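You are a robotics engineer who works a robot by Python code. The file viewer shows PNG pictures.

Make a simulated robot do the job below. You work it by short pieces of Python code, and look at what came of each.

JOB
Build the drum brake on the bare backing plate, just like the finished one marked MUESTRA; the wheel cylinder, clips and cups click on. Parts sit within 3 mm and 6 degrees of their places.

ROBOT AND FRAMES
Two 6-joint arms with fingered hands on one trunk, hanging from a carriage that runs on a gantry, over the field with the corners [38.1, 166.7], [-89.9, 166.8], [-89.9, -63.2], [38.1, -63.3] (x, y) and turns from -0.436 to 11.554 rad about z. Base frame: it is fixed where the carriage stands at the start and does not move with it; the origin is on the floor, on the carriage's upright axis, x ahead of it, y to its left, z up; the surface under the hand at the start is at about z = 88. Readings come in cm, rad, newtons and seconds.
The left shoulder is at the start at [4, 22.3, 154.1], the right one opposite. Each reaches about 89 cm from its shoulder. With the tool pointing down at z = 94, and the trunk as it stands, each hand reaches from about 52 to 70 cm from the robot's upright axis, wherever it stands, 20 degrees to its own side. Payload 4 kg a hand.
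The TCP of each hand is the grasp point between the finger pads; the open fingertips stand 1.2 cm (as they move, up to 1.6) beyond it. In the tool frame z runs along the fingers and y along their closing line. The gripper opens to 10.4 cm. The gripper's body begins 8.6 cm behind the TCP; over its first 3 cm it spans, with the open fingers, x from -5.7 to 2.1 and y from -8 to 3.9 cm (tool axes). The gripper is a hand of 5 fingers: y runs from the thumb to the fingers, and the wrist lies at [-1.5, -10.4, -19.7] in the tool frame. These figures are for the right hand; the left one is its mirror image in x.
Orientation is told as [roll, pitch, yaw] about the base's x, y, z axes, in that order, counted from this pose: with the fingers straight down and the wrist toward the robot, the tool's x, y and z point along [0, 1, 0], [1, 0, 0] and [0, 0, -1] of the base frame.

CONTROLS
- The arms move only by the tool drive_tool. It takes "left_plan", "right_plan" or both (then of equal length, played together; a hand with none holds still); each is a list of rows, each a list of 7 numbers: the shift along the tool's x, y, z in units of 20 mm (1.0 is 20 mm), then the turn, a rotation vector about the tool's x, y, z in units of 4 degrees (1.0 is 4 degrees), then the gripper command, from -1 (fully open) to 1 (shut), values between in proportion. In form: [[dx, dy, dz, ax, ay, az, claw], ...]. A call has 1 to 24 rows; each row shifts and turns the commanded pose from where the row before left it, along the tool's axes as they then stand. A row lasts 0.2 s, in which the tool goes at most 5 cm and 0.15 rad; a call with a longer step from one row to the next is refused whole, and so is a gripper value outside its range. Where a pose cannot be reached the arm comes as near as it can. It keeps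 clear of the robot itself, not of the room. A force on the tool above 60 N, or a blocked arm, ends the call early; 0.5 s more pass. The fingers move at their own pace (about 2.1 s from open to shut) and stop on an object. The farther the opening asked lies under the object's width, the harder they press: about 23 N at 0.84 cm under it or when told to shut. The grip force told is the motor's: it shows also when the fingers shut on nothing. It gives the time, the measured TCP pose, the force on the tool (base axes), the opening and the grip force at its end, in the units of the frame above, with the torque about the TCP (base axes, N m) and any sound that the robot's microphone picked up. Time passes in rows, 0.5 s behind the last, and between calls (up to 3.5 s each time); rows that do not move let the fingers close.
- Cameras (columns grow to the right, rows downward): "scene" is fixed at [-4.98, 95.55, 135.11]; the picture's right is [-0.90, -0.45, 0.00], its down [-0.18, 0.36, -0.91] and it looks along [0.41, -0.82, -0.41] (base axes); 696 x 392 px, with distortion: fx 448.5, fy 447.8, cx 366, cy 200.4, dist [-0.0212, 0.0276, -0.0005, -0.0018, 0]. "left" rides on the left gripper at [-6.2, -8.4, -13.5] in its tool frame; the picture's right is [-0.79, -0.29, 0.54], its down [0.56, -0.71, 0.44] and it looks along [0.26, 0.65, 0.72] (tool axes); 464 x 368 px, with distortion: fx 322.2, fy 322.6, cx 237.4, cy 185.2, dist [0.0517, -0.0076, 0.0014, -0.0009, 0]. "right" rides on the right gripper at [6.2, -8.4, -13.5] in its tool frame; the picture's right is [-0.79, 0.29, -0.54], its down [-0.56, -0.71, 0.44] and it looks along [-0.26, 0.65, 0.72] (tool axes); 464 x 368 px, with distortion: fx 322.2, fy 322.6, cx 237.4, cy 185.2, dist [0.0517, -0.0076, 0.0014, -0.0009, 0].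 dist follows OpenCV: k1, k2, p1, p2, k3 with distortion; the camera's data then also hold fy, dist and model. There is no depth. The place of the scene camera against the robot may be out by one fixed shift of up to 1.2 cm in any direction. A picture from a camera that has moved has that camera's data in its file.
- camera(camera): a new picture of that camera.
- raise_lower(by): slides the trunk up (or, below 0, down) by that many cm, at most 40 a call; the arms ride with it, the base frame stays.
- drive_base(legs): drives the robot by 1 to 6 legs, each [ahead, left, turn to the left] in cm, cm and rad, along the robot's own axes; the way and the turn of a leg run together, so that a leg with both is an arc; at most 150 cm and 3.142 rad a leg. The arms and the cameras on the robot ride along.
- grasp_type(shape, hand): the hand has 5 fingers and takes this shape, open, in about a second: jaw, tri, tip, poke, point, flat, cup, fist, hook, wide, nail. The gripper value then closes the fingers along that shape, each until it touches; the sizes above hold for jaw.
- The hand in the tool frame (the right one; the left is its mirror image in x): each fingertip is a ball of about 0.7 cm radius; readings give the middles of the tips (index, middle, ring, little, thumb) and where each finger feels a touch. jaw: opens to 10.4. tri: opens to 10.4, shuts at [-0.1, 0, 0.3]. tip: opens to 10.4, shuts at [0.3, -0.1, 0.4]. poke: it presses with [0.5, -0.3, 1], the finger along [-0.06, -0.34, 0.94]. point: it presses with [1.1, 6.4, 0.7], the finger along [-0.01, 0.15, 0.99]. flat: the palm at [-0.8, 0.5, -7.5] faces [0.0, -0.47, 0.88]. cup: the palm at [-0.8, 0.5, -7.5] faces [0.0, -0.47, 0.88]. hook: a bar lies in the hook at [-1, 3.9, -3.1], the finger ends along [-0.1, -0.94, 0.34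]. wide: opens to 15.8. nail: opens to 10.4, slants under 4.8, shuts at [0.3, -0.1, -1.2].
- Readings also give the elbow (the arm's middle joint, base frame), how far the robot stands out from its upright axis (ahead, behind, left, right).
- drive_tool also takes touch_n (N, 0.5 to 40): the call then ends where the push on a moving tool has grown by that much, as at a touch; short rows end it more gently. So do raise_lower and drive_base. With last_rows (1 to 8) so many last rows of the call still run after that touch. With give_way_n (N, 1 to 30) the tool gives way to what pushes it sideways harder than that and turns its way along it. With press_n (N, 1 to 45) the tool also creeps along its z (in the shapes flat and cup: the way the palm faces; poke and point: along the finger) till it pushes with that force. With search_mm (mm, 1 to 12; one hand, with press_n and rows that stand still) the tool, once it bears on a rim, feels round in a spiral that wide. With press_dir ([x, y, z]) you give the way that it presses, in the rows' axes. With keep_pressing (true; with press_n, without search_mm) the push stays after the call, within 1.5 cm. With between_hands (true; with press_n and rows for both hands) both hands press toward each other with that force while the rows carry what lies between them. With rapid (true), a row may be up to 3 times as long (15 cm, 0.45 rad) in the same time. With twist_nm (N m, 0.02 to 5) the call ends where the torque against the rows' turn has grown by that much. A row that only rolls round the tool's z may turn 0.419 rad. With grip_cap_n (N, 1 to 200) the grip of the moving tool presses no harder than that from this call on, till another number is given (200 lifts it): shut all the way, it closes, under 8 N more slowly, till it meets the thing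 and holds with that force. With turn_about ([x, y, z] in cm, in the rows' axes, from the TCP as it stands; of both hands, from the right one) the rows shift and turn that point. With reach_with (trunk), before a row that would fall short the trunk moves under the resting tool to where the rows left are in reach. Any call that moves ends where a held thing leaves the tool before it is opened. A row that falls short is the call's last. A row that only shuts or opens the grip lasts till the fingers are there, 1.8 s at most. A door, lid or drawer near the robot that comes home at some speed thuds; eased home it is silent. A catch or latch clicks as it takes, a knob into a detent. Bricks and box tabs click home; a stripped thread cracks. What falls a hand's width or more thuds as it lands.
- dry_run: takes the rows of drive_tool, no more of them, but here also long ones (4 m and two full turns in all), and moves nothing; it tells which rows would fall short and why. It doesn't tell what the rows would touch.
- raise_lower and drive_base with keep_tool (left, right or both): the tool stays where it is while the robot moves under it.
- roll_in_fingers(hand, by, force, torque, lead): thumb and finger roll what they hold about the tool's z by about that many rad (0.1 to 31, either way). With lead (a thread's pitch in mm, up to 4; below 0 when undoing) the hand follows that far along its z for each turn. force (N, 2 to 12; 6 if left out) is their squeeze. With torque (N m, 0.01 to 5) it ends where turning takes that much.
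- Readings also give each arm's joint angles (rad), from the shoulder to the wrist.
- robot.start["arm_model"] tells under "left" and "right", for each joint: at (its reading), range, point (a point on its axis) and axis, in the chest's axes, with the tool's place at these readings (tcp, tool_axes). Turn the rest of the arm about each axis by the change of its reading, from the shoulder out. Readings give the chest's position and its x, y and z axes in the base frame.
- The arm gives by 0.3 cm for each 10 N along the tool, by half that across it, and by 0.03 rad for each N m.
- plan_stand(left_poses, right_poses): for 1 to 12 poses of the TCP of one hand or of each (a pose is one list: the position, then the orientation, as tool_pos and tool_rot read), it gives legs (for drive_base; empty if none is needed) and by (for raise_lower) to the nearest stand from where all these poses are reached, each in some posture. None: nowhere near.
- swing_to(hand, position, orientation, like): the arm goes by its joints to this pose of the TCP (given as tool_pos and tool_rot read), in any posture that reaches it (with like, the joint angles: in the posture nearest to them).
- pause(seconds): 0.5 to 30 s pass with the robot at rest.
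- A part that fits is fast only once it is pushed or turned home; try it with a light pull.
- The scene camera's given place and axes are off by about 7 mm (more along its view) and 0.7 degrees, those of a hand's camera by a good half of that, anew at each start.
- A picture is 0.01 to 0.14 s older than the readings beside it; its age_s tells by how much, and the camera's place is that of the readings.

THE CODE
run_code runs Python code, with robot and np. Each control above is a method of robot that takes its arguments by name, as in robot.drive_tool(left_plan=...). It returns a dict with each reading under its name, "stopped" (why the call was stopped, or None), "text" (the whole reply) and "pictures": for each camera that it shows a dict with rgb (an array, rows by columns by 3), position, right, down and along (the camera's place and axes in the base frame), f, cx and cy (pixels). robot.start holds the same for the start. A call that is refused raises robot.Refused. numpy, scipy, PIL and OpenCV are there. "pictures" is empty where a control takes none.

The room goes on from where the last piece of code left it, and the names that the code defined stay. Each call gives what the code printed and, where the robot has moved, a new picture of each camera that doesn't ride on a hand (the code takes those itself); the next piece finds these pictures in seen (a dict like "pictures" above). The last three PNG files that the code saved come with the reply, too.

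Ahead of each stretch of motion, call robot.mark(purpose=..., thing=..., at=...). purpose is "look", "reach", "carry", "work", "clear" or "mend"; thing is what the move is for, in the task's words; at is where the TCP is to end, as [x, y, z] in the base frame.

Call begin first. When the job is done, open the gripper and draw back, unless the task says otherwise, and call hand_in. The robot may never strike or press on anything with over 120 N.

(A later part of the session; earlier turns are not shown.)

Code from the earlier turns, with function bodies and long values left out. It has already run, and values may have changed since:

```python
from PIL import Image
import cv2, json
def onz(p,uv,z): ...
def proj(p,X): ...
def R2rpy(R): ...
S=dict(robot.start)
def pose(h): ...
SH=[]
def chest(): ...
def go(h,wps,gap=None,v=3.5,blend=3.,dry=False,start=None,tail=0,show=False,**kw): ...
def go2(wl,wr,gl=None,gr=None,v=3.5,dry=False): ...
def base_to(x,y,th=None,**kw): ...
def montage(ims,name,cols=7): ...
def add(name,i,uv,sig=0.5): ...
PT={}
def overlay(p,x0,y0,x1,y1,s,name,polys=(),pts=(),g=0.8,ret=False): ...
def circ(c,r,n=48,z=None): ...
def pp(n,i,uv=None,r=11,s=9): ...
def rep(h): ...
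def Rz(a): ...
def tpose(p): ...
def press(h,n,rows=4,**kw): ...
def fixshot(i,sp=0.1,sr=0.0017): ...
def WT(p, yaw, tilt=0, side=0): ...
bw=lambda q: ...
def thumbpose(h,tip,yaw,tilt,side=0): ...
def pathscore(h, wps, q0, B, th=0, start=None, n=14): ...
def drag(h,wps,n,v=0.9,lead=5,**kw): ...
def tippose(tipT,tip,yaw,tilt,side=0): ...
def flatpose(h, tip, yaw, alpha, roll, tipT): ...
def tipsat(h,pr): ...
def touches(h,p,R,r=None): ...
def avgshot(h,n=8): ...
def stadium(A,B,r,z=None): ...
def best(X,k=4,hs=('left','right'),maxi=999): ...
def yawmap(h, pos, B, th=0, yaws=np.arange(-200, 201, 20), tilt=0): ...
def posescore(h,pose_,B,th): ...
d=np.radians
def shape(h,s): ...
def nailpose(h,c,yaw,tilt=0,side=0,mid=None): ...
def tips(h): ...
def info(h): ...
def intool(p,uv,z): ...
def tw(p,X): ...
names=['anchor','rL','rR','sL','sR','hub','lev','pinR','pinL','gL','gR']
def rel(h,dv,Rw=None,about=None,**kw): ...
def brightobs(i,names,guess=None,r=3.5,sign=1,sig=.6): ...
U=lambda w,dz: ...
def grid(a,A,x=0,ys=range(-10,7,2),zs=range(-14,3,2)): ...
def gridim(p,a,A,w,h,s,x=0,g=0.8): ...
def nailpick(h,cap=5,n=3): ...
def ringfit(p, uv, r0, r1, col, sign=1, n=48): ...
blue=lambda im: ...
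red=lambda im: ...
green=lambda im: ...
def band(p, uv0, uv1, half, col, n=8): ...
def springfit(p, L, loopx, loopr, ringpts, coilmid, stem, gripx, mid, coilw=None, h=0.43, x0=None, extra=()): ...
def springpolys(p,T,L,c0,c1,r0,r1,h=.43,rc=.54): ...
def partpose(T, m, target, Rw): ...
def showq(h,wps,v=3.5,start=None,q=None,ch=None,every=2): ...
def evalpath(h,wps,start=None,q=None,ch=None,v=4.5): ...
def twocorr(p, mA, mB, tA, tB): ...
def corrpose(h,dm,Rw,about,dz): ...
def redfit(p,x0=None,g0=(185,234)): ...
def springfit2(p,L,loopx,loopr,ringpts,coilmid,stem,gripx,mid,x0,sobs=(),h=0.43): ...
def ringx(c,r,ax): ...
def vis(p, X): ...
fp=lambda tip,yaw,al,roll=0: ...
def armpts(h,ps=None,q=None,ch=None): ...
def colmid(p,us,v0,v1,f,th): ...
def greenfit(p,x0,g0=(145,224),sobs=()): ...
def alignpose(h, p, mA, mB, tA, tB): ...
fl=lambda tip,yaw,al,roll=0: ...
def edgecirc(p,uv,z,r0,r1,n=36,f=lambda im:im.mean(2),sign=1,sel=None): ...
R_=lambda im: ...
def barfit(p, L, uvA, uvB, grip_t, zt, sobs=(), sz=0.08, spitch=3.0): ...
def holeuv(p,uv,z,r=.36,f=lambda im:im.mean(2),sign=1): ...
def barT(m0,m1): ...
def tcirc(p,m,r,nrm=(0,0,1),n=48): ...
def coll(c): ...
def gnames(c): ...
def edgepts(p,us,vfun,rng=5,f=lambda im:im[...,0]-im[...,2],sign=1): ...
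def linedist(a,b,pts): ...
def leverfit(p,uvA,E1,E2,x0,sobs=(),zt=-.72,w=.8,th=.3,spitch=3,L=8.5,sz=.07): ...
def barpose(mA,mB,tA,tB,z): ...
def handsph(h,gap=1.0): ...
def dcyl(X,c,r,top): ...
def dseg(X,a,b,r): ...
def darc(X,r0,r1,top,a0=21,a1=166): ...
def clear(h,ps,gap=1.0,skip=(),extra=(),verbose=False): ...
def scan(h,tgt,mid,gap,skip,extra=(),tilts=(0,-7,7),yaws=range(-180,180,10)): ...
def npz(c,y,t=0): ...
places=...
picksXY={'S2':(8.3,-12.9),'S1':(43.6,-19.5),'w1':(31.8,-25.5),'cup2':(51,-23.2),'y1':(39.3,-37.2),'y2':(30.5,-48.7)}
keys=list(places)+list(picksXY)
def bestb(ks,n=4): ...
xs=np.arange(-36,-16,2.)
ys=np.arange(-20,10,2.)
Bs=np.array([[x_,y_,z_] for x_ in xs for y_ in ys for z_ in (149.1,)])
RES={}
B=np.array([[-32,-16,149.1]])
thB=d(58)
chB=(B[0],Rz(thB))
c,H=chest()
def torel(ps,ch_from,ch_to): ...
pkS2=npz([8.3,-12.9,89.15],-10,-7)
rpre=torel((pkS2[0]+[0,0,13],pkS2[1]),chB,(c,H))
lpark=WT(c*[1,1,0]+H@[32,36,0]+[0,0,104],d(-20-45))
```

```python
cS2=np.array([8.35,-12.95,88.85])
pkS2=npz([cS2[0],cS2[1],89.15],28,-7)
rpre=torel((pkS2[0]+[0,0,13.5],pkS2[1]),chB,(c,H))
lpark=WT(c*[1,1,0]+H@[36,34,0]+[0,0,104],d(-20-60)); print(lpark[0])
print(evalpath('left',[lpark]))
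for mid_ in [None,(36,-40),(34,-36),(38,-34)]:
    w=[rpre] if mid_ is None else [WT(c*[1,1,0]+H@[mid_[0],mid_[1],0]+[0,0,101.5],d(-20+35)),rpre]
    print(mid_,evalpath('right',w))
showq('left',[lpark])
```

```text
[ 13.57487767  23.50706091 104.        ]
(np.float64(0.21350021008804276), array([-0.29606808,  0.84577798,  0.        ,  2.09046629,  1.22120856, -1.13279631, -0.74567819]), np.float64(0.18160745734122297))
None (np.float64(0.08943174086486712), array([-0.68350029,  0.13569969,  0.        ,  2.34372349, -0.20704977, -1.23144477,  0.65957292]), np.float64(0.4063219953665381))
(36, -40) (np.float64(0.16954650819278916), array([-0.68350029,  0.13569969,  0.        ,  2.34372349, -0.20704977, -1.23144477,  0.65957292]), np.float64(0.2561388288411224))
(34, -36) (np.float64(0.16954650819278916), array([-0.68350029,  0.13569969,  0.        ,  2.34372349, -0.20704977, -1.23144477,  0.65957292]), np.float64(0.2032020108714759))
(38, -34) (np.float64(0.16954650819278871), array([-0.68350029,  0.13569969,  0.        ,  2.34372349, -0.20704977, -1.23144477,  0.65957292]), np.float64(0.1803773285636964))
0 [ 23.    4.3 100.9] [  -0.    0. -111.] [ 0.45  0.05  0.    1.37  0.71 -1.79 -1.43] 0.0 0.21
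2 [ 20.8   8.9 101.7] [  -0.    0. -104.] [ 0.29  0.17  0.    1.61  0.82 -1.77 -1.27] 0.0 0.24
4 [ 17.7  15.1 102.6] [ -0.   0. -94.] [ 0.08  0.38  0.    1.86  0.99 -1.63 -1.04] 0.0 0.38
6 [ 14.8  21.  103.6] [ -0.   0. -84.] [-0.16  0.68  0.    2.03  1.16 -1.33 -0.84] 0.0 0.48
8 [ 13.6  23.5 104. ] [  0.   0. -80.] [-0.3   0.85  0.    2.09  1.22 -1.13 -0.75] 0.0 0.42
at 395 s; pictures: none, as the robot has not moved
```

```python
robot.mark(purpose="reach", thing="small clip", at=list(map(float,pkS2[0])))
wr=[WT(c*[1,1,0]+H@[36,-35,0]+[0,0,101.8],d(-20+35)),rpre]
r=go2([lpark],wr,gr=2.7,v=4.0); rep('left'); rep('right')
r=base_to(-32,-16,thB); print(r.get('stopped')); print(chest()[0],S['robot x, y, heading']); info('right'); rep('left')
p=avgshot('right',6); i=len(SH)-1
overlay(p,0,0,464,368,2,'a.png',pts=[cS2]+[PT[n] for n in names])
```

```text
left 18 {'margin': 0.21, 'err': 0.0, 'dq': 0.09, 'q': array([-0.3 ,  0.85,  0.  ,  2.09,  1.22, -1.13, -0.75])}
right 18 {'margin': 0.17, 'err': 0.0001, 'dq': 0.17, 'q': array([-0.68,  0.14,  0.  ,  2.34, -0.21, -1.23,  0.66])}
left pos [13.69, 23.52, 104.03] rot [-0.002, 0.0, -1.39] F [-1.3, -0.4, -0.8] T [0.0, -0.01, -0.04] gap 1.66 grip 0.1 t 398.9
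{"left joints allow a turn about the tool's z of": [0.873, -2.967], "right joints allow a turn about the tool's z of": [1.396, -2.793]}
right pos [-20.92, -35.17, 101.36] rot [-0.001, 0.118, -0.874] F [0.9, -0.4, -1.1] T [-0.02, -0.02, 0.0] gap 2.71 grip 0.0 t 398.9
{"left joints allow a turn about the tool's z of": [0.873, -2.967], "right joints allow a turn about the tool's z of": [1.396, -2.793]}
None
[-32.1  -15.69 149.02] [-32.01, -15.72, 1.009]
right pos [8.5, -13.37, 101.44] rot [0.0, 0.119, 0.484] F [0.6, 0.6, 0.9] T [0.02, 0.0, -0.03] gap 2.71 grip 0.1 t 402.8
idx [ 10.02 -11.67 102.41] thumb [  6.73 -14.26 103.01] tool [0.8, 2.01, -1.22] [0.04, -2.15, -1.32]
left pos [-41.45, 32.72, 103.97] rot [-0.001, -0.001, -0.032] F [0.2, 0.2, 0.2] T [0.02, 0.02, 0.01] gap 1.66 grip 0.2 t 402.8
shot 154 right
at 403 s; pictures: scene, a.png
```

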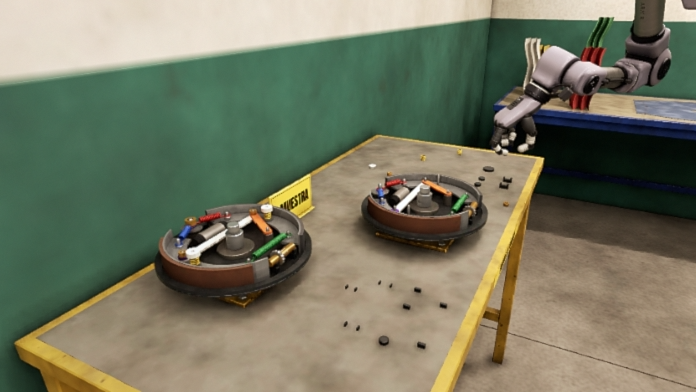

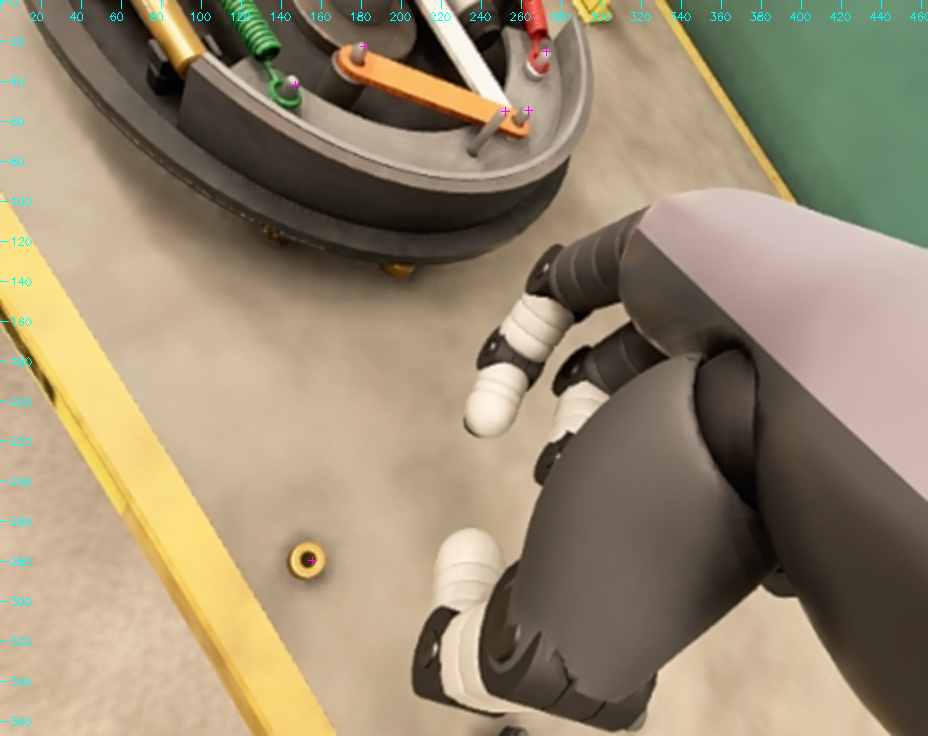

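```python
p=SH[154]
brass=lambda im:im[...,0]-im[...,2]
print(edgecirc(p,(153.3,279),88.85,.15,.55,f=lambda im:im[...,0]), edgecirc(p,(153.3,279),88.85,.55,1.0,f=brass,sign=-1))
c1=edgecirc(p,(153.3,279),88.85,.15,.55,f=lambda im:im[...,0])[0]
off=p['rp']-p['tp']; print(off)
pkS2=npz([c1[0]+off[0],c1[1]+off[1],89.15],28,-7)
r=go('right',[U(pkS2,2.5)],v=2.5); info('right')
p=avgshot('right',8); i=len(SH)-1
overlay(p,170,200,290,320,7,'a.png',polys=[circ(c1,.75),circ(c1,.35),circ(c1,.75,z=88.07)])
print(p['rp']-p['tp'])
```

```text
(array([  8.22242355, -12.83575987,  88.85      ]), np.float64(0.33070906577824305), np.float64(0.007560839549853632)) (array([  8.21603139, -12.83921797,  88.85      ]), np.float64(0.7049697955842061), np.float64(0.009758948833003354))
[-0.04583184 -0.22630891 -0.09186847]
right pos [8.59, -13.34, 90.43] rot [0.0, 0.119, 0.484] F [0.6, 0.1, -0.5] T [-0.03, 0.0, 0.0] gap 2.71 grip 0.0 t 404.6
{"right joints allow a turn about the tool's z of": [1.92, -2.793]}
idx [ 10.11 -11.64  91.4 ] thumb [  6.82 -14.23  92.  ] tool [0.8, 2.01, -1.22] [0.04, -2.15, -1.32]
shot 155 right
[ 0.00035414  0.01620666 -0.27359724]
at 405 s; pictures: scene, a.png
```

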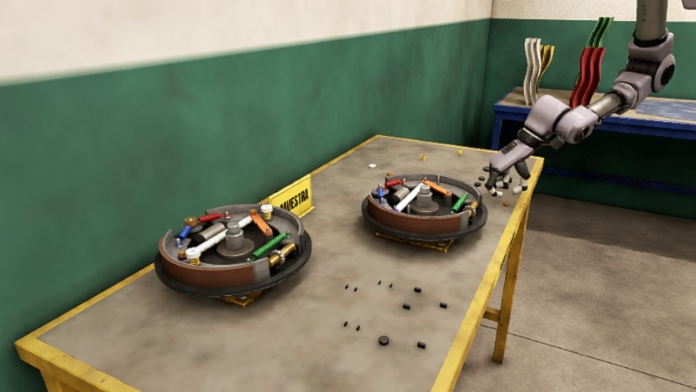

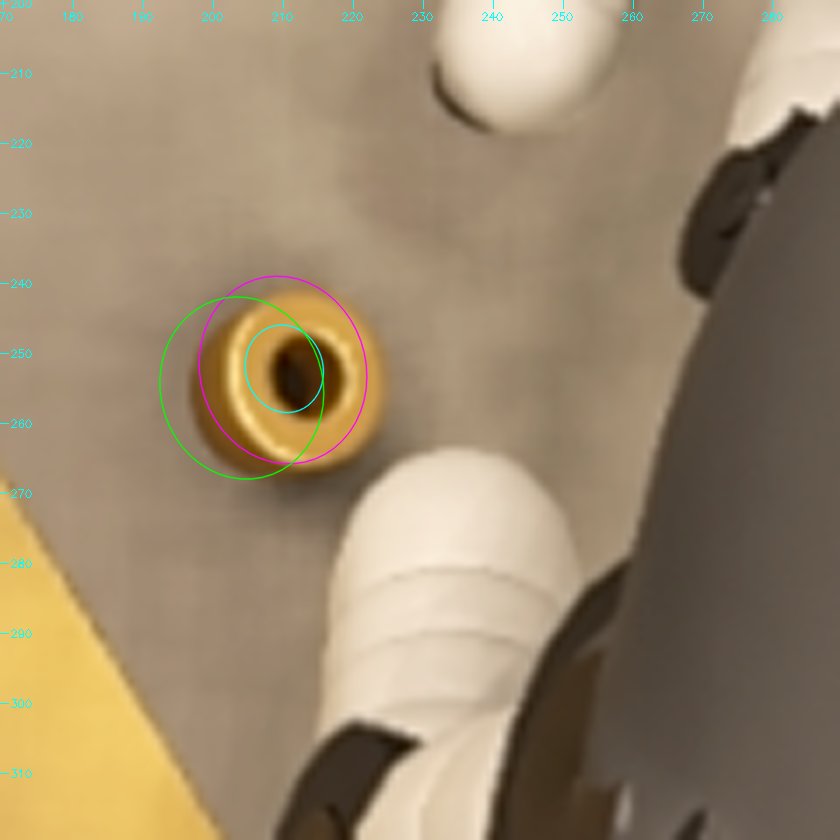

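```python
p=SH[155]; c2,rr_,sd=edgecirc(p,(213.3,253.4),88.82,.15,.55,f=lambda im:im[...,0]); print(c2,rr_)
def nailto(h,p,c,yaw,z,tilt=0,side=0,mid=None):
    # pick pose in reading terms from a picture taken at the present pose
    mid=np.array([.38*(1 if h=='right' else -1),-.25,-1.22]) if mid is None else mid
    w=nailpose(h,[c[0],c[1],z],yaw,tilt,side,mid); o=pose(h)[0]-tpose(p)[0]
    return w[0]+[o[0],o[1],0],w[1]
pk=nailto('right',p,c2,28,89.15); print(pk[0])
r=go('right',[pk],v=1.1,touch_n=2.5); print(r.get('stopped')); rep('right')
nailpick('right',6)
robot.mark(purpose="carry", thing="small clip", at=[26.4,-0.6,96.0])
pp0,Rr=pose('right')
go('right',[(pp0+[0,0,3.2],Rr)],v=0.8); info('right')
p=avgshot('right',8); i=len(SH)-1
overlay(p,195,205,275,285,10,'a.png')
```

```text
[  8.37633162 -13.00949191  88.82      ] 0.3369738826383736
[  8.77582185 -13.21143744  87.93      ]
None
right pos [8.68, -13.22, 88.06] rot [0.002, 0.0, 0.493] F [0.7, -1.3, 0.4] T [-0.01, 0.0, 0.0] gap 2.71 grip 0.0 t 406.2
{"right joints allow a turn about the tool's z of": [2.269, -2.967]}
right pos [8.62, -13.24, 87.48] rot [0.003, 0.0, 0.493] F [1.0, 0.9, 1.3] T [0.03, -0.02, -0.03] gap 2.72 grip 0.1 t 407.5
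{'left_mean force': [-0.09, -0.13, 0.21], 'right_mean force': [0.09, -0.15, -0.1], 'right_touch': [[1.05, 1.64, -0.49], None, None, None, None], "right joints allow a turn about the tool's z of": [2.269, -2.967]}
right pos [8.65, -13.24, 87.43] rot [0.002, 0.0, 0.493] F [-0.6, -0.4, 2.9] T [0.04, 0.03, 0.0] gap 0.99 grip 5.7 t 409.2
{'left_mean force': [0.19, -0.02, -0.16], 'right_mean force': [0.01, 0.02, 3.04], 'right_touch': [[0.58, 0.46, -1.0], None, None, None, [0.18, -0.89, -1.22]], "right joints allow a turn about the tool's z of": [2.269, -2.967]}
idx [  9.15 -12.2   88.64] thumb [  7.31 -13.81  88.81] tool [0.68, 0.93, -1.21] [0.13, -1.45, -1.38]
touch [[8.78, -12.51, 88.43], None, None, None, [7.78, -13.5, 88.65]]
right pos [8.66, -13.27, 90.56] rot [0.002, 0.002, 0.493] F [-0.1, -0.8, -0.6] T [-0.01, -0.01, -0.02] gap 0.91 grip 6.6 t 411.0
{'right_touch': [[0.48, 0.31, -1.25], None, None, None, [0.08, -0.79, -1.28]], "right joints allow a turn about the tool's z of": [2.094, -2.967]}
idx [  9.16 -12.23  91.77] thumb [  7.49 -13.88  91.96] tool [0.68, 0.93, -1.21] [0.02, -1.32, -1.4]
touch [[8.71, -12.7, 91.81], None, None, None, [7.93, -13.57, 91.84]]
shot 156 right
at 411 s; pictures: scene, a.png
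```

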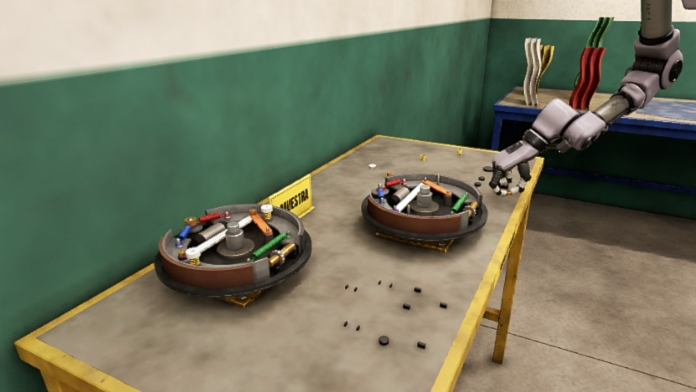

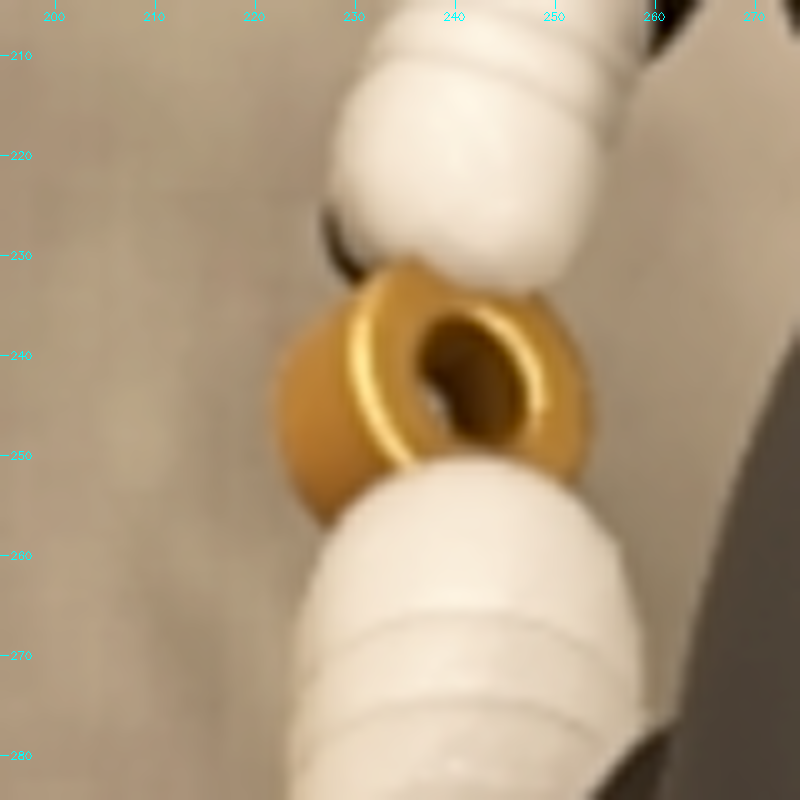

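```python
p=SH[156]
ims=[]
for zt_,hh in ((-1.3,.8),(-1.45,.85)):
    m=intool(p,(241.8,242.8),zt_); print(m)
    ims.append(overlay(p,210,215,270,275,9,'',polys=[tcirc(p,m,.7),tcirc(p,m,.33),tcirc(p,m+[0,0,hh],.7),tcirc(p,m+[0,0,hh],.33)],ret=True))
Image.fromarray(np.hstack(ims)).save('a.png')
# the clip on the table, for its height
ims=[overlay(SH[155],185,230,235,280,10,'',polys=[circ(c2,.7),circ(c2,.33),circ(c2,.7,z=88.82-hh)],ret=True) for hh in (.75,.85)]
Image.fromarray(np.hstack(ims)).save('b.png')
```

```text
[ 0.4206663 -0.2946104 -1.3      ]
[ 0.49127942 -0.39486138 -1.45      ]
at 411 s; pictures: a.png, b.png
```

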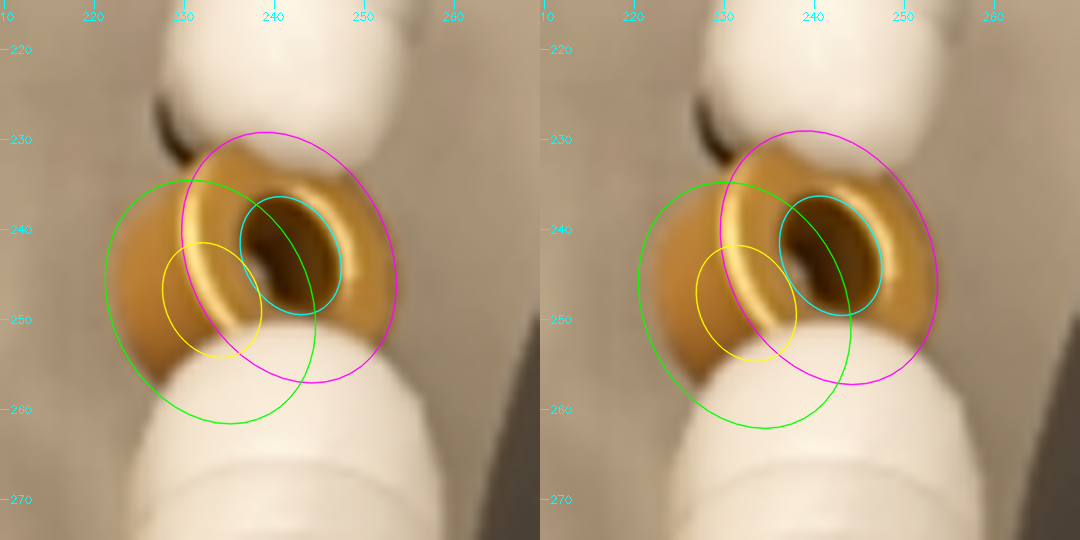

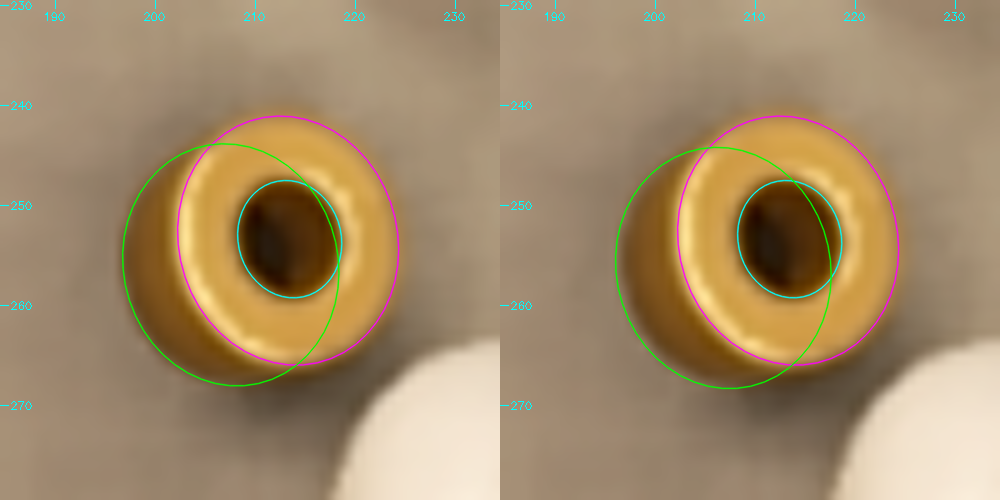

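```python
m=intool(p,(241.8,242.8),-1.27); mbot=m+[0,0,.77]; print(m,mbot)
for t in (0,-3,-5):
    print(t,[(y,round(c_[0],2),c_[1]) for y in range(14,40,3) for c_ in [clear('right',nailpose('right',np.r_[PT['sR'][:2],96.0],y,tilt=t,mid=mbot),.9,['sR','lever'])]])
for t in (0,-3,-5):
    print(t,[(y,round(c_[0],2),c_[1]) for y in range(-52,-26,3) for c_ in [clear('right',nailpose('right',np.r_[PT['sL'][:2],96.0],y,tilt=t,mid=mbot),.9,['sL'])]])
# finger model over the picture
sp=handsph('right',.9); im=overlay(p,150,100,400,368,3.5,'',ret=True)
for s_ in sp[:30:2]:
    X=tw(p,s_[:3]); u=proj(p,X); rr_=322*s_[3]/((X-p['position'])@p['along'])
    cv2.circle(im,(int((u[0]-150+.5)*3.5),int((u[1]-100+.5)*3.5)),int(rr_*3.5),(0,255,0),1)
Image.fromarray(im).save('a.png')
```

```text
[ 0.40654367 -0.2745602  -1.27      ] [ 0.40654367 -0.2745602  -0.5       ]
0 [(14, np.float64(-0.44), 'pinR'), (17, np.float64(-0.3), 'pinR'), (20, np.float64(-0.14), 'pinR'), (23, np.float64(-0.05), 'rim'), (26, np.float64(-0.18), 'rim'), (29, np.float64(-0.3), 'rim'), (32, np.float64(-0.39), 'rim'), (35, np.float64(-0.46), 'rim'), (38, np.float64(-0.5), 'rim')]
-3 [(14, np.float64(-0.46), 'pinR'), (17, np.float64(-0.3), 'pinR'), (20, np.float64(-0.15), 'pinR'), (23, np.float64(0.0), 'pinR'), (26, np.float64(-0.04), 'rim'), (29, np.float64(-0.14), 'rim'), (32, np.float64(-0.22), 'rim'), (35, np.float64(-0.28), 'rim'), (38, np.float64(-0.31), 'rim')]
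-5 [(14, np.float64(-0.48), 'pinR'), (17, np.float64(-0.32), 'pinR'), (20, np.float64(-0.16), 'pinR'), (23, np.float64(0.01), 'pinR'), (26, np.float64(0.06), 'rim'), (29, np.float64(-0.03), 'rim'), (32, np.float64(-0.1), 'rim'), (35, np.float64(-0.16), 'rim'), (38, np.float64(-0.2), 'rim')]
0 [(-52, np.float64(-0.5), 'rim'), (-49, np.float64(-0.49), 'rim'), (-46, np.float64(-0.43), 'rim'), (-43, np.float64(-0.35), 'rim'), (-40, np.float64(-0.24), 'rim'), (-37, np.float64(-0.12), 'rim'), (-34, np.float64(-0.13), 'pinL'), (-31, np.float64(-0.28), 'pinL'), (-28, np.float64(-0.43), 'pinL')]
-3 [(-52, np.float64(-0.32), 'rim'), (-49, np.float64(-0.3), 'rim'), (-46, np.float64(-0.25), 'rim'), (-43, np.float64(-0.17), 'rim'), (-40, np.float64(-0.08), 'rim'), (-37, np.float64(0.02), 'pinL'), (-34, np.float64(-0.13), 'pinL'), (-31, np.float64(-0.27), 'pinL'), (-28, np.float64(-0.44), 'pinL')]
-5 [(-52, np.float64(-0.2), 'rim'), (-49, np.float64(-0.17), 'rim'), (-46, np.float64(-0.12), 'rim'), (-43, np.float64(-0.05), 'rim'), (-40, np.float64(0.03), 'rim'), (-37, np.float64(0.02), 'pinL'), (-34, np.float64(-0.12), 'pinL'), (-31, np.float64(-0.29), 'pinL'), (-28, np.float64(-0.47), 'pinL')]
at 411 s; pictures: a.png
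```

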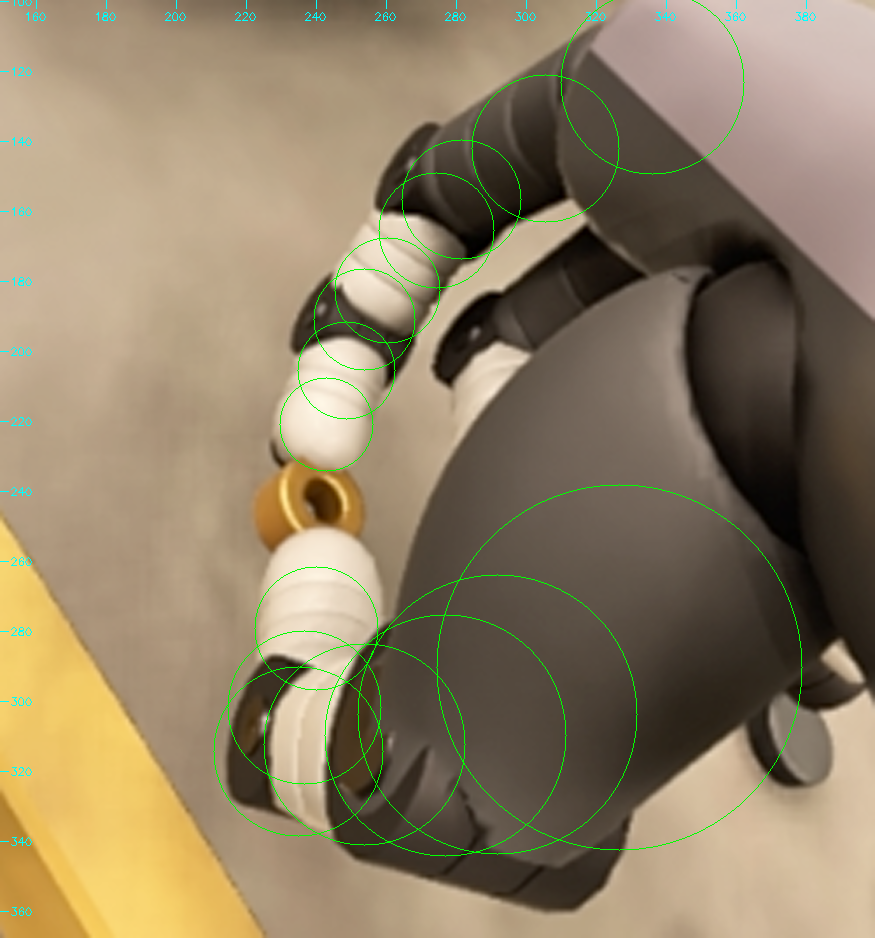

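```python
hov=nailpose('right',PT['sR']+[0,0,1.0],25,tilt=-3,mid=mbot); print(hov[0])
wps=[(np.array([11.5,-11.0,98.5]),hov[1]),(hov[0]+[-3,-2,2.2],hov[1]),U(hov,1.2),hov]
print(evalpath('right',wps))
r=go('right',wps,v=3.0,blend=2.5); info('right')
p=avgshot('right',8); i=len(SH)-1
overlay(p,0,0,464,368,2,'a.png',pts=[PT[n] for n in names],polys=[tcirc(p,m,.7),tcirc(p,m,.33)])
print(tw(p,mbot),p['rp']-p['tp'])
```

```text
[26.56651108 -0.66008683 97.33623112]
(np.float64(0.3691725340936527), array([-0.08781009,  0.30322944,  0.        ,  1.73812606, -0.05939834, -1.166082  ,  0.68431835]), np.float64(0.17188400857456287))
right pos [26.54, -0.53, 97.27] rot [-0.004, 0.052, 0.442] F [0.2, 0.1, -0.5] T [-0.02, 0.01, 0.0] gap 0.93 grip 6.1 t 413.8
{'right_touch': [[0.54, 0.43, -1.18], None, None, None, [0.23, -0.85, -1.32]], "right joints allow a turn about the tool's z of": [1.92, -2.618]}
idx [27.14  0.51 98.43] thumb [25.33 -1.06 98.61] tool [0.68, 0.93, -1.21] [0.03, -1.39, -1.27]
touch [[26.75, 0.17, 98.42], None, None, None, [25.73, -0.65, 98.63]]
shot 157 right
[26.2364442  -0.25286784 97.99544599] [-0.09683811 -0.01492329 -0.21398506]
at 414 s; pictures: scene, a.png
```

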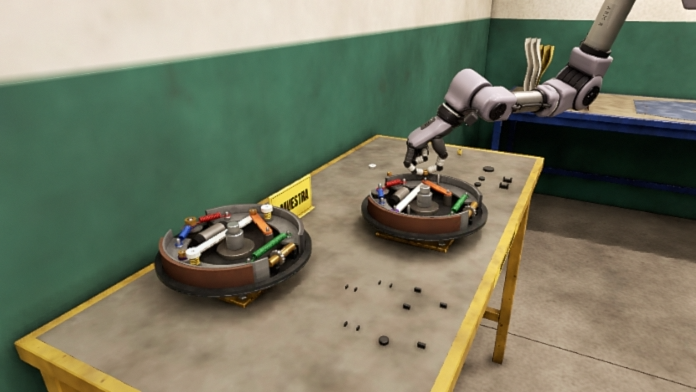

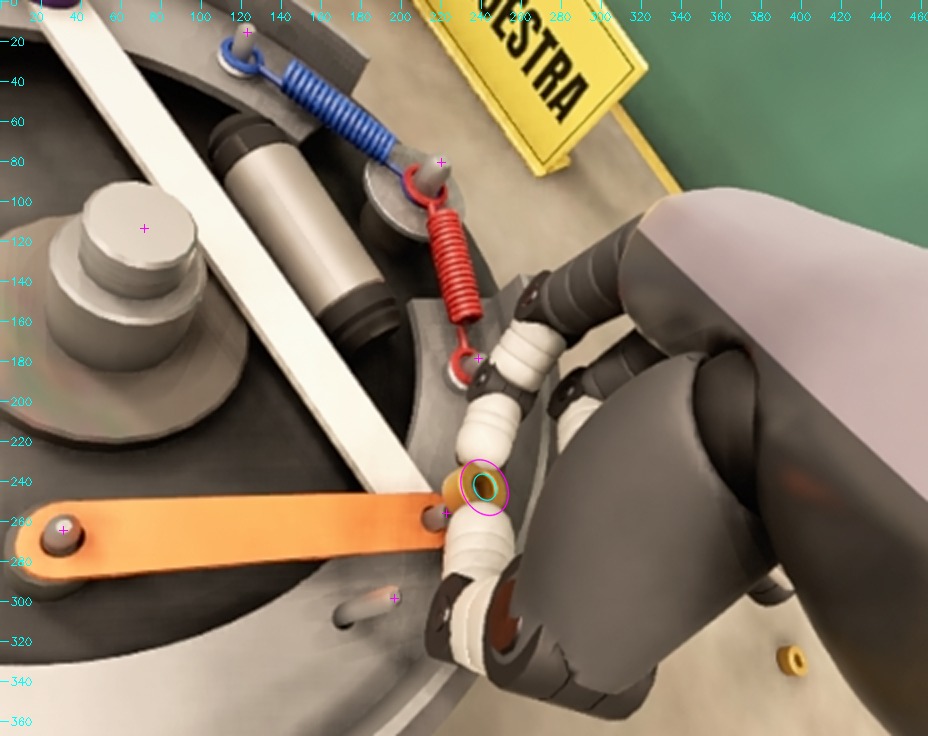

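```python
montage([pp(n,157,r=14,s=9) for n in ['lev','pinR','anchor','rL']],'a.png',cols=4)
p=SH[157]
overlay(p,200,220,270,280,13,'b.png',polys=[tcirc(p,m,.7),tcirc(p,m,.33),circ(PT['sR'],.22),circ(PT['sR'],.31,z=96.0)])
print(edgecirc(p,(69,112),98.5,.8,1.3,sign=-1), PT['hub'])
```

```text
(array([23.04528152,  8.91509568, 98.5       ]), np.float64(1.052183160719244), np.float64(0.03522984763418807)) [23.07419468  8.79560135 98.49925985]
at 414 s; pictures: a.png, b.png
```

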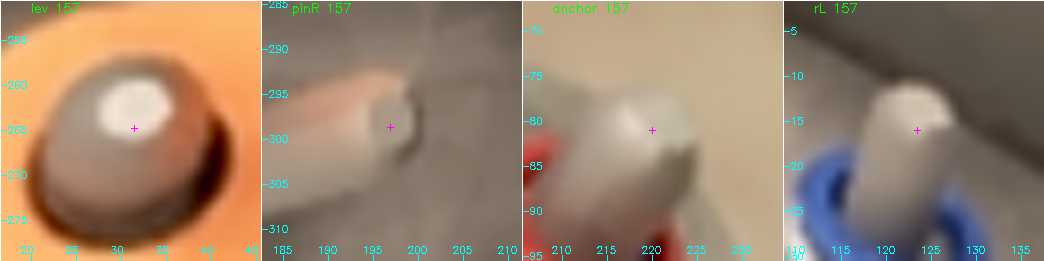

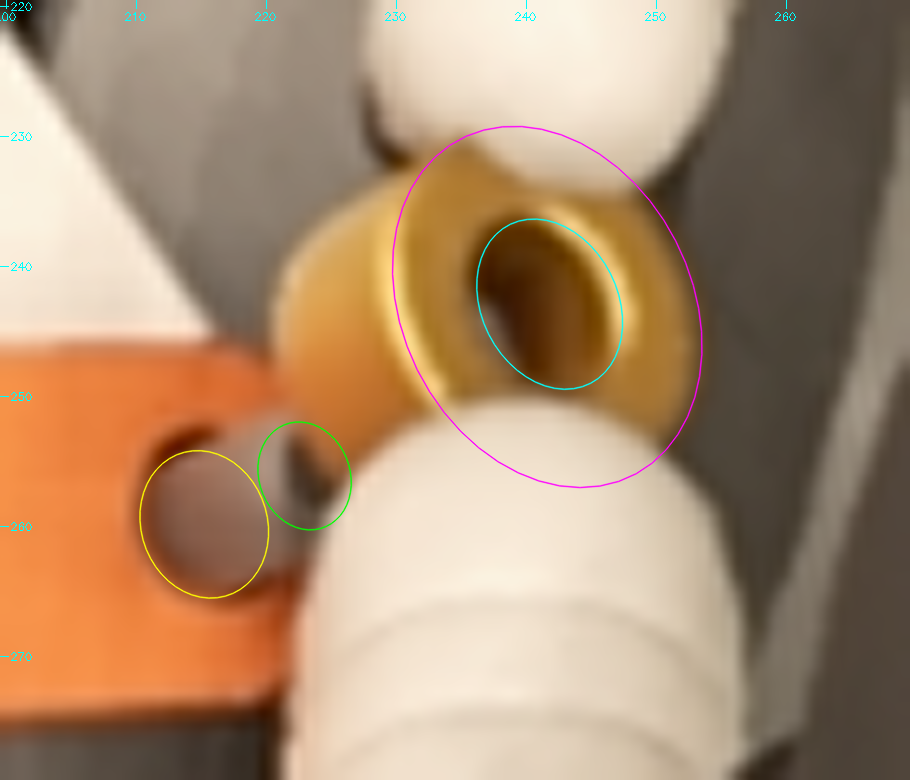

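```python
add('lev',157,(31.9,262.5),.5); add('pinR',157,(197,297.6),.5); add('rL',157,(122.8,13.8),.6); add('hub',157,proj(p,[23.045,8.915,98.5]),.7); add('sR',157,(224.2,255.8),.6)
fixshot(157,sp=.15)
m=intool(p,(241.0,242.9),-1.27); mbot=m+[0,0,.77]
ptop=onz(p,(224.2,255.8),96.83); pbase=onz(p,(215.8,259.3),96.0); hb=tw(p,mbot); print(ptop,pbase,hb)
tgt=np.r_[(ptop[:2]+pbase[:2])/2,97.05]; dv=tgt-hb; print(dv)
r=rel('right',dv,v=.6,grip_cap_n=10); info('right')
p=avgshot('right',8); i=len(SH)-1
montage([pp(n,i,r=14,s=9) for n in ['lev','pinR','anchor','rL']],'a.png',cols=4)
overlay(p,200,220,270,280,13,'b.png',polys=[tcirc(p,m,.7),tcirc(p,m,.33),circ(np.r_[tgt[:2],96.83],.22),circ(tgt,.31,z=96.0)])
print(tw(p,mbot))
```

```text
DP [-0.01 -0.05 -0.1 ] [ 0.    0.02 -0.04] [ 0.7 -0.6  2.9 -0.1 -1.7  1.3  0.9  0.4 -1.4 -1.7]
[26.18782719 -0.46956643 96.83      ] [26.15050878 -0.43441597 96.        ] [26.18483373 -0.27967413 97.90147521]
[-0.01566574 -0.17231707 -0.85147521]
right pos [26.43, -0.63, 96.52] rot [-0.003, 0.052, 0.442] F [-0.2, 0.1, -0.8] T [0.01, -0.02, -0.02] gap 0.86 grip 10.5 t 414.6
{'right_touch': [[0.5, 0.33, -1.01], None, None, None, [0.17, -0.92, -1.08]], "right joints allow a turn about the tool's z of": [1.92, -2.967]}
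idx [27.03  0.41 97.68] thumb [25.2  -1.18 98.02] tool [0.68, 0.93, -1.21] [0.02, -1.42, -1.43]
touch [[26.56, -0.01, 97.51], None, None, None, [25.58, -0.84, 97.65]]
shot 158 right
[26.08953458 -0.44711075 97.13212574]
at 415 s; pictures: scene, a.png, b.png
```

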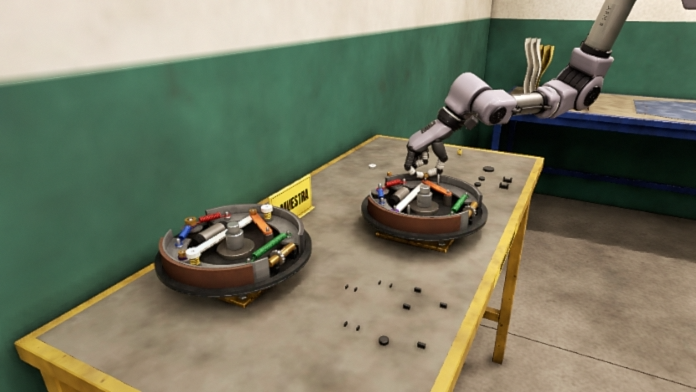

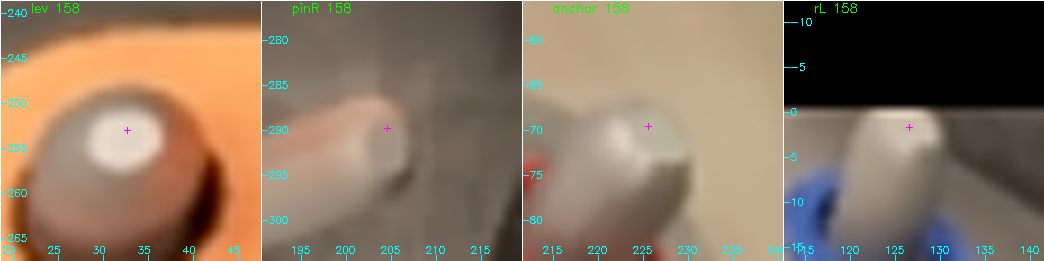

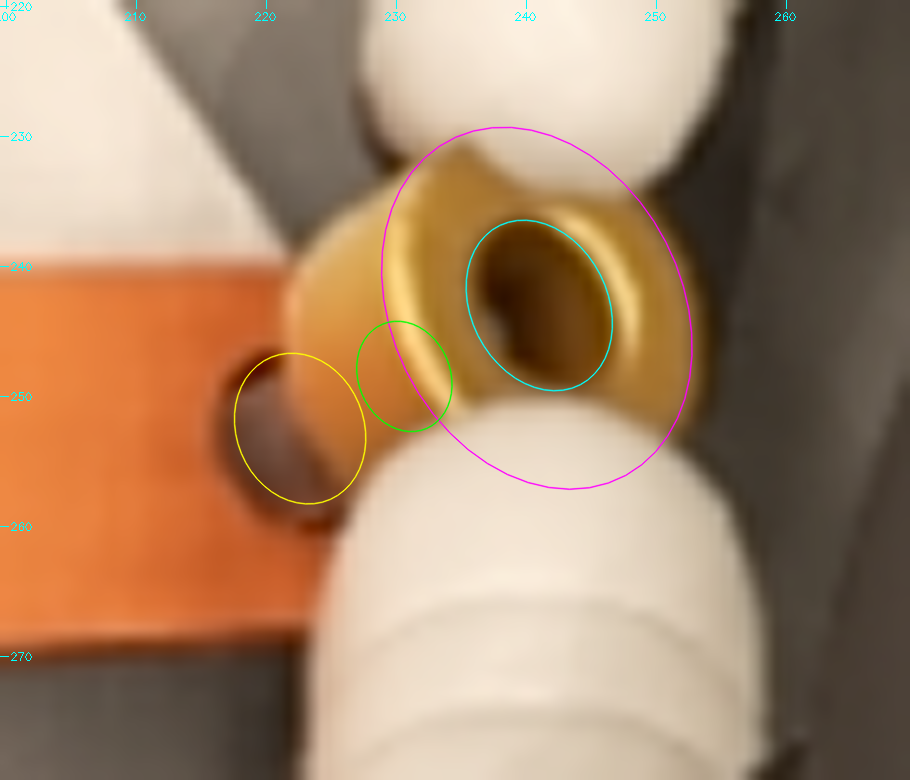

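```python
add('lev',158,(32.5,254),.5); add('pinR',158,(204.3,291.3),.5); add('anchor',158,(226,70.7),.8)
fixshot(158,sp=.15); p=SH[158]
m=intool(p,(241.7,242.7),-1.27); mbot=m+[0,0,.77]; hb=tw(p,mbot); pbase=onz(p,(222.4,253.6),96.0); print(hb,pbase)
dv=np.r_[pbase[:2]-hb[:2],0]; print(dv)
robot.mark(purpose="work", thing="small clip", at=[26.4,-0.65,95.45])
pp0,Rr=pose('right')
r=go('right',[(pp0+dv+[0,0,-.08],Rr),(pp0+dv+[0,0,96.0-hb[2]],Rr)],v=0.3,blend=.1,touch_n=3); info('right'); print(r['text'][-300:])
p=avgshot('right',8); i=len(SH)-1
overlay(p,200,215,280,285,11,'b.png',polys=[tcirc(p,m,.7),tcirc(p,m,.33)])
print(tw(p,mbot))
```

```text
DP [0.03 0.04 0.02] [-0.01 -0.    0.06] [ 0.2 -0.5 -0.4 -0.4  0.1  0.6]
[26.15872309 -0.42283698 97.15529136] [26.15830711 -0.45763774 96.        ]
[-0.00041598 -0.03480076  0.        ]
STOPPED: stopped in row 7 (right hand): the force on the tool changed by as much as was asked; the commanded pose now lies on the row's line, as far along as the tool got
right pos [26.46, -0.8, 95.59] rot [-0.003, 0.05, 0.441] F [-0.6, -0.6, 1.7] T [-0.04, 0.01, 0.01] gap 0.85 grip 10.6 t 416.5
{'right_touch': [[0.47, 0.36, -0.97], None, None, None, [0.2, -0.87, -1.12]], "right joints allow a turn about the tool's z of": [2.618, -3.316], 'stopped in row 7 (right hand)': "the force on the tool changed by as much as was asked; the commanded pose now lies on the row's line, as far along as the tool got"}
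idx [27.06  0.24 96.75] thumb [25.25 -1.42 96.94] tool [0.68, 0.93, -1.21] [-0.05, -1.43, -1.28]
touch [[26.63, -0.2, 96.54], None, None, None, [25.64, -0.96, 96.75]]
9.4, 9.4, 55.8, 48.3]
chest position: [-32.1, -15.69, 149.02]
chest axes: [[0.5333, 0.8459, 0.0], [-0.8459, 0.5333, 0.0], [0.0, 0.0, 1.0]]
stopped in row 7 (right hand): the force on the tool changed by as much as was asked; the commanded pose now lies on the row's line, as far along as the tool got
shot 159 right
[26.12285462 -0.33893969 96.2650776 ]
at 417 s; pictures: scene, b.png
```

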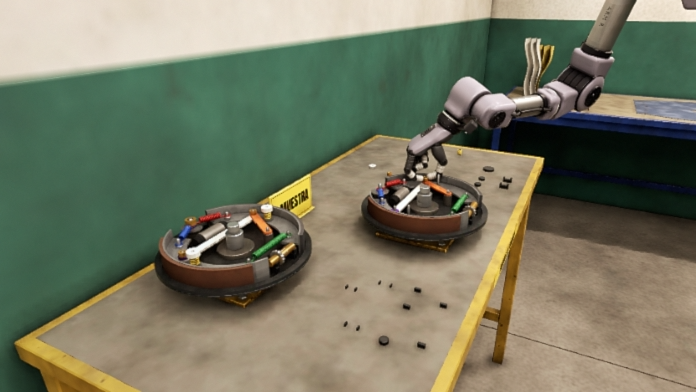

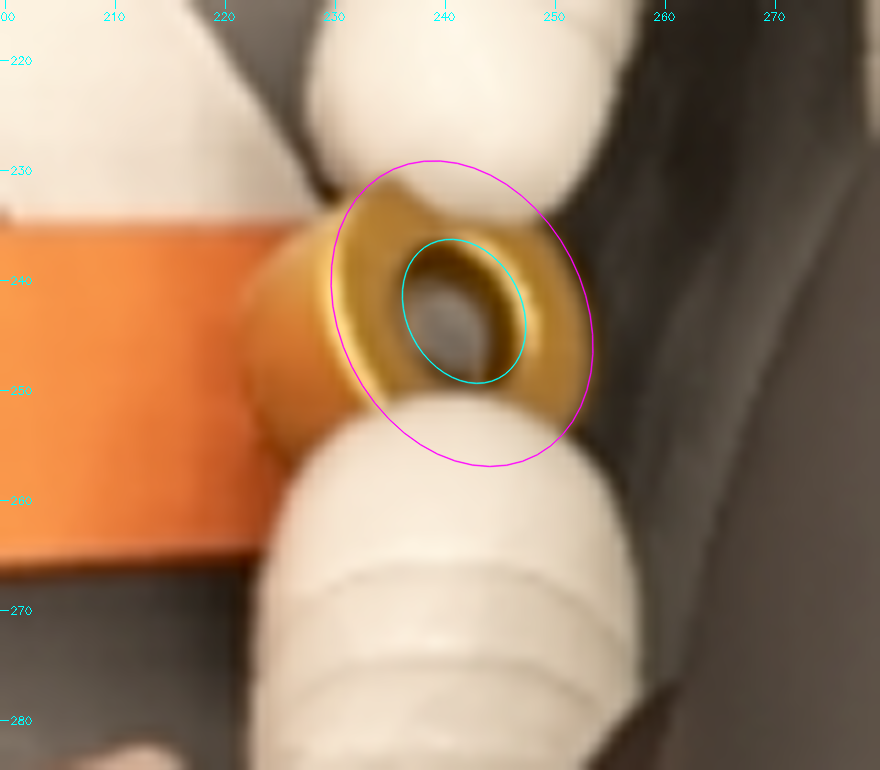

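```python
r=press('right',12,rows=8,grip_cap_n=14); print(r['text'][-400:]); info('right')
p=avgshot('right',6); i=len(SH)-1
overlay(p,200,215,280,285,11,'b.png',polys=[tcirc(p,m,.7),tcirc(p,m,.33)])
```

```text
right pos [26.55, -0.69, 95.37] rot [-0.006, 0.053, 0.439] F [-2.8, -1.7, 13.0] T [-0.19, 0.16, -0.04] gap 0.86 grip 13.4 t 418.3
{'left_mean force': [-0.06, 0.22, -0.13], 'right_mean force': [-2.69, -0.1, 10.53], 'right_touch': [[0.42, 0.27, -0.79], None, None, None, [0.31, -1.02, -1.14]], "right joints allow a turn about the tool's z of": [2.618, -3.316], 'heard': 'snap'}
0.0, 1.674, -0.08, -1.108, 0.679]
right_elbow: [-2.86, -28.97, 115.81]
right joints allow a turn about the tool's z of: [2.618, -3.316]
trunk travel left (down, up): [-66.4, 13.6]
robot x, y, heading: [-32.0, -15.73, 1.009]
stands out: [49.5, 9.4, 55.8, 48.3]
chest position: [-32.07, -15.69, 149.03]
chest axes: [[0.5334, 0.8459, 0.0002], [-0.8459, 0.5334, -0.0003], [-0.0004, 0.0, 1.0]]
heard: snap
right pos [26.55, -0.69, 95.37] rot [-0.006, 0.053, 0.439] F [-2.8, -1.7, 13.0] T [-0.19, 0.16, -0.04] gap 0.86 grip 13.4 t 418.3
{'left_mean force': [-0.06, 0.22, -0.13], 'right_mean force': [-2.69, -0.1, 10.53], 'right_touch': [[0.42, 0.27, -0.79], None, None, None, [0.31, -1.02, -1.14]], "right joints allow a turn about the tool's z of": [2.618, -3.316], 'heard': 'snap'}
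idx [27.05  0.28 96.57] thumb [25.29 -1.24 96.7 ] tool [0.66, 0.8, -1.25] [0.03, -1.44, -1.26]
touch [[26.65, -0.17, 96.14], None, None, None, [25.55, -0.81, 96.56]]
shot 160 right
at 418 s; pictures: scene, b.png
```

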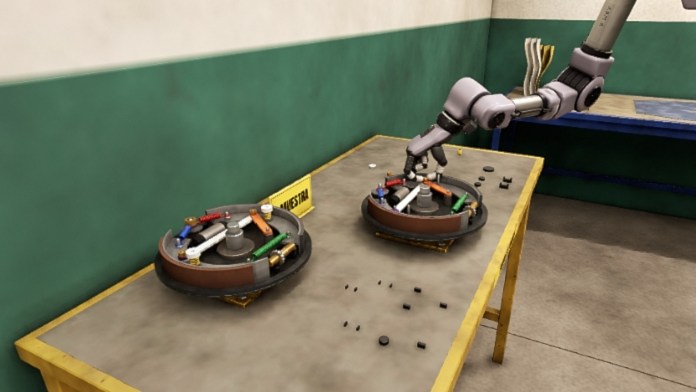

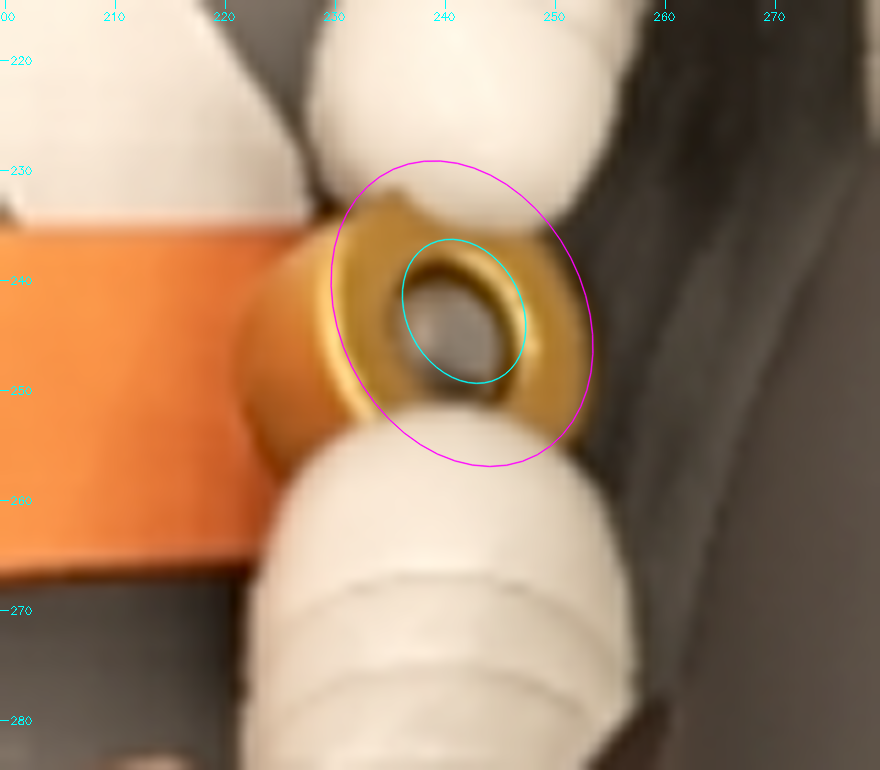

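```python
r=rel('right',[0,0,.62],v=.25,tail=2); info('right'); print(r.get('right_mean force'))
```

```text
right pos [26.5, -0.72, 95.42] rot [-0.001, 0.051, 0.44] F [1.7, 1.0, -0.6] T [-0.04, 0.03, -0.05] gap 0.79 grip 13.5 t 419.6
{'left_mean force': [-0.37, 0.08, -0.14], 'right_mean force': [1.27, 0.94, 0.55], 'right_touch': [[0.33, 0.41, -0.78], None, None, None, [0.19, -0.94, -1.13]], "right joints allow a turn about the tool's z of": [2.618, -3.316]}
idx [27.03  0.3  96.5 ] thumb [25.31 -1.3  96.75] tool [0.69, 0.86, -1.13] [-0.02, -1.39, -1.26]
touch [[26.77, -0.23, 96.18], None, None, None, [25.62, -0.92, 96.6]]
[1.27, 0.94, 0.55]
at 420 s; pictures: scene
```

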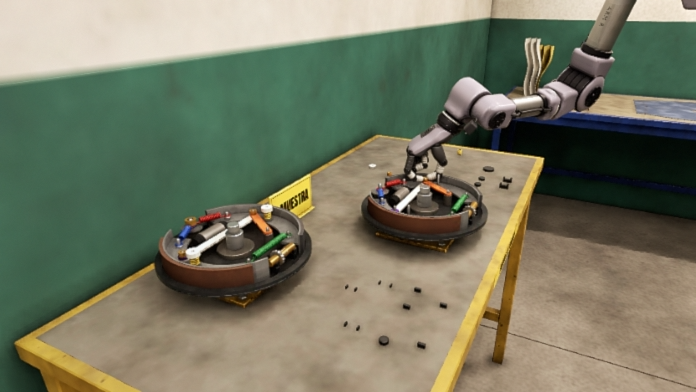

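```python
r=rel('right',[0,0,.25],v=.25,tail=2); info('right'); print(r.get('right_mean force'))
p=avgshot('right',4); overlay(p,200,215,280,285,8,'b.png',polys=[tcirc(p,m,.7),tcirc(p,m,.33)])
```

```text
right pos [26.47, -0.71, 95.63] rot [-0.001, 0.051, 0.44] F [0.8, 0.3, -3.4] T [0.01, -0.05, 0.0] gap 0.73 grip 13.7 t 420.3
{'left_mean force': [-0.3, -0.16, -0.2], 'right_mean force': [0.91, 0.78, -3.63], 'right_touch': [[0.41, 0.44, -0.8], None, None, None, [0.25, -0.95, -1.23]], "right joints allow a turn about the tool's z of": [2.269, -3.316]}
idx [27.04  0.23 96.7 ] thumb [25.28 -1.29 96.96] tool [0.61, 0.86, -1.12] [-0.02, -1.39, -1.26]
touch [[26.73, -0.13, 96.41], None, None, None, [25.56, -0.86, 96.91]]
[0.91, 0.78, -3.63]
shot 161 right
at 420 s; pictures: scene, b.png
```

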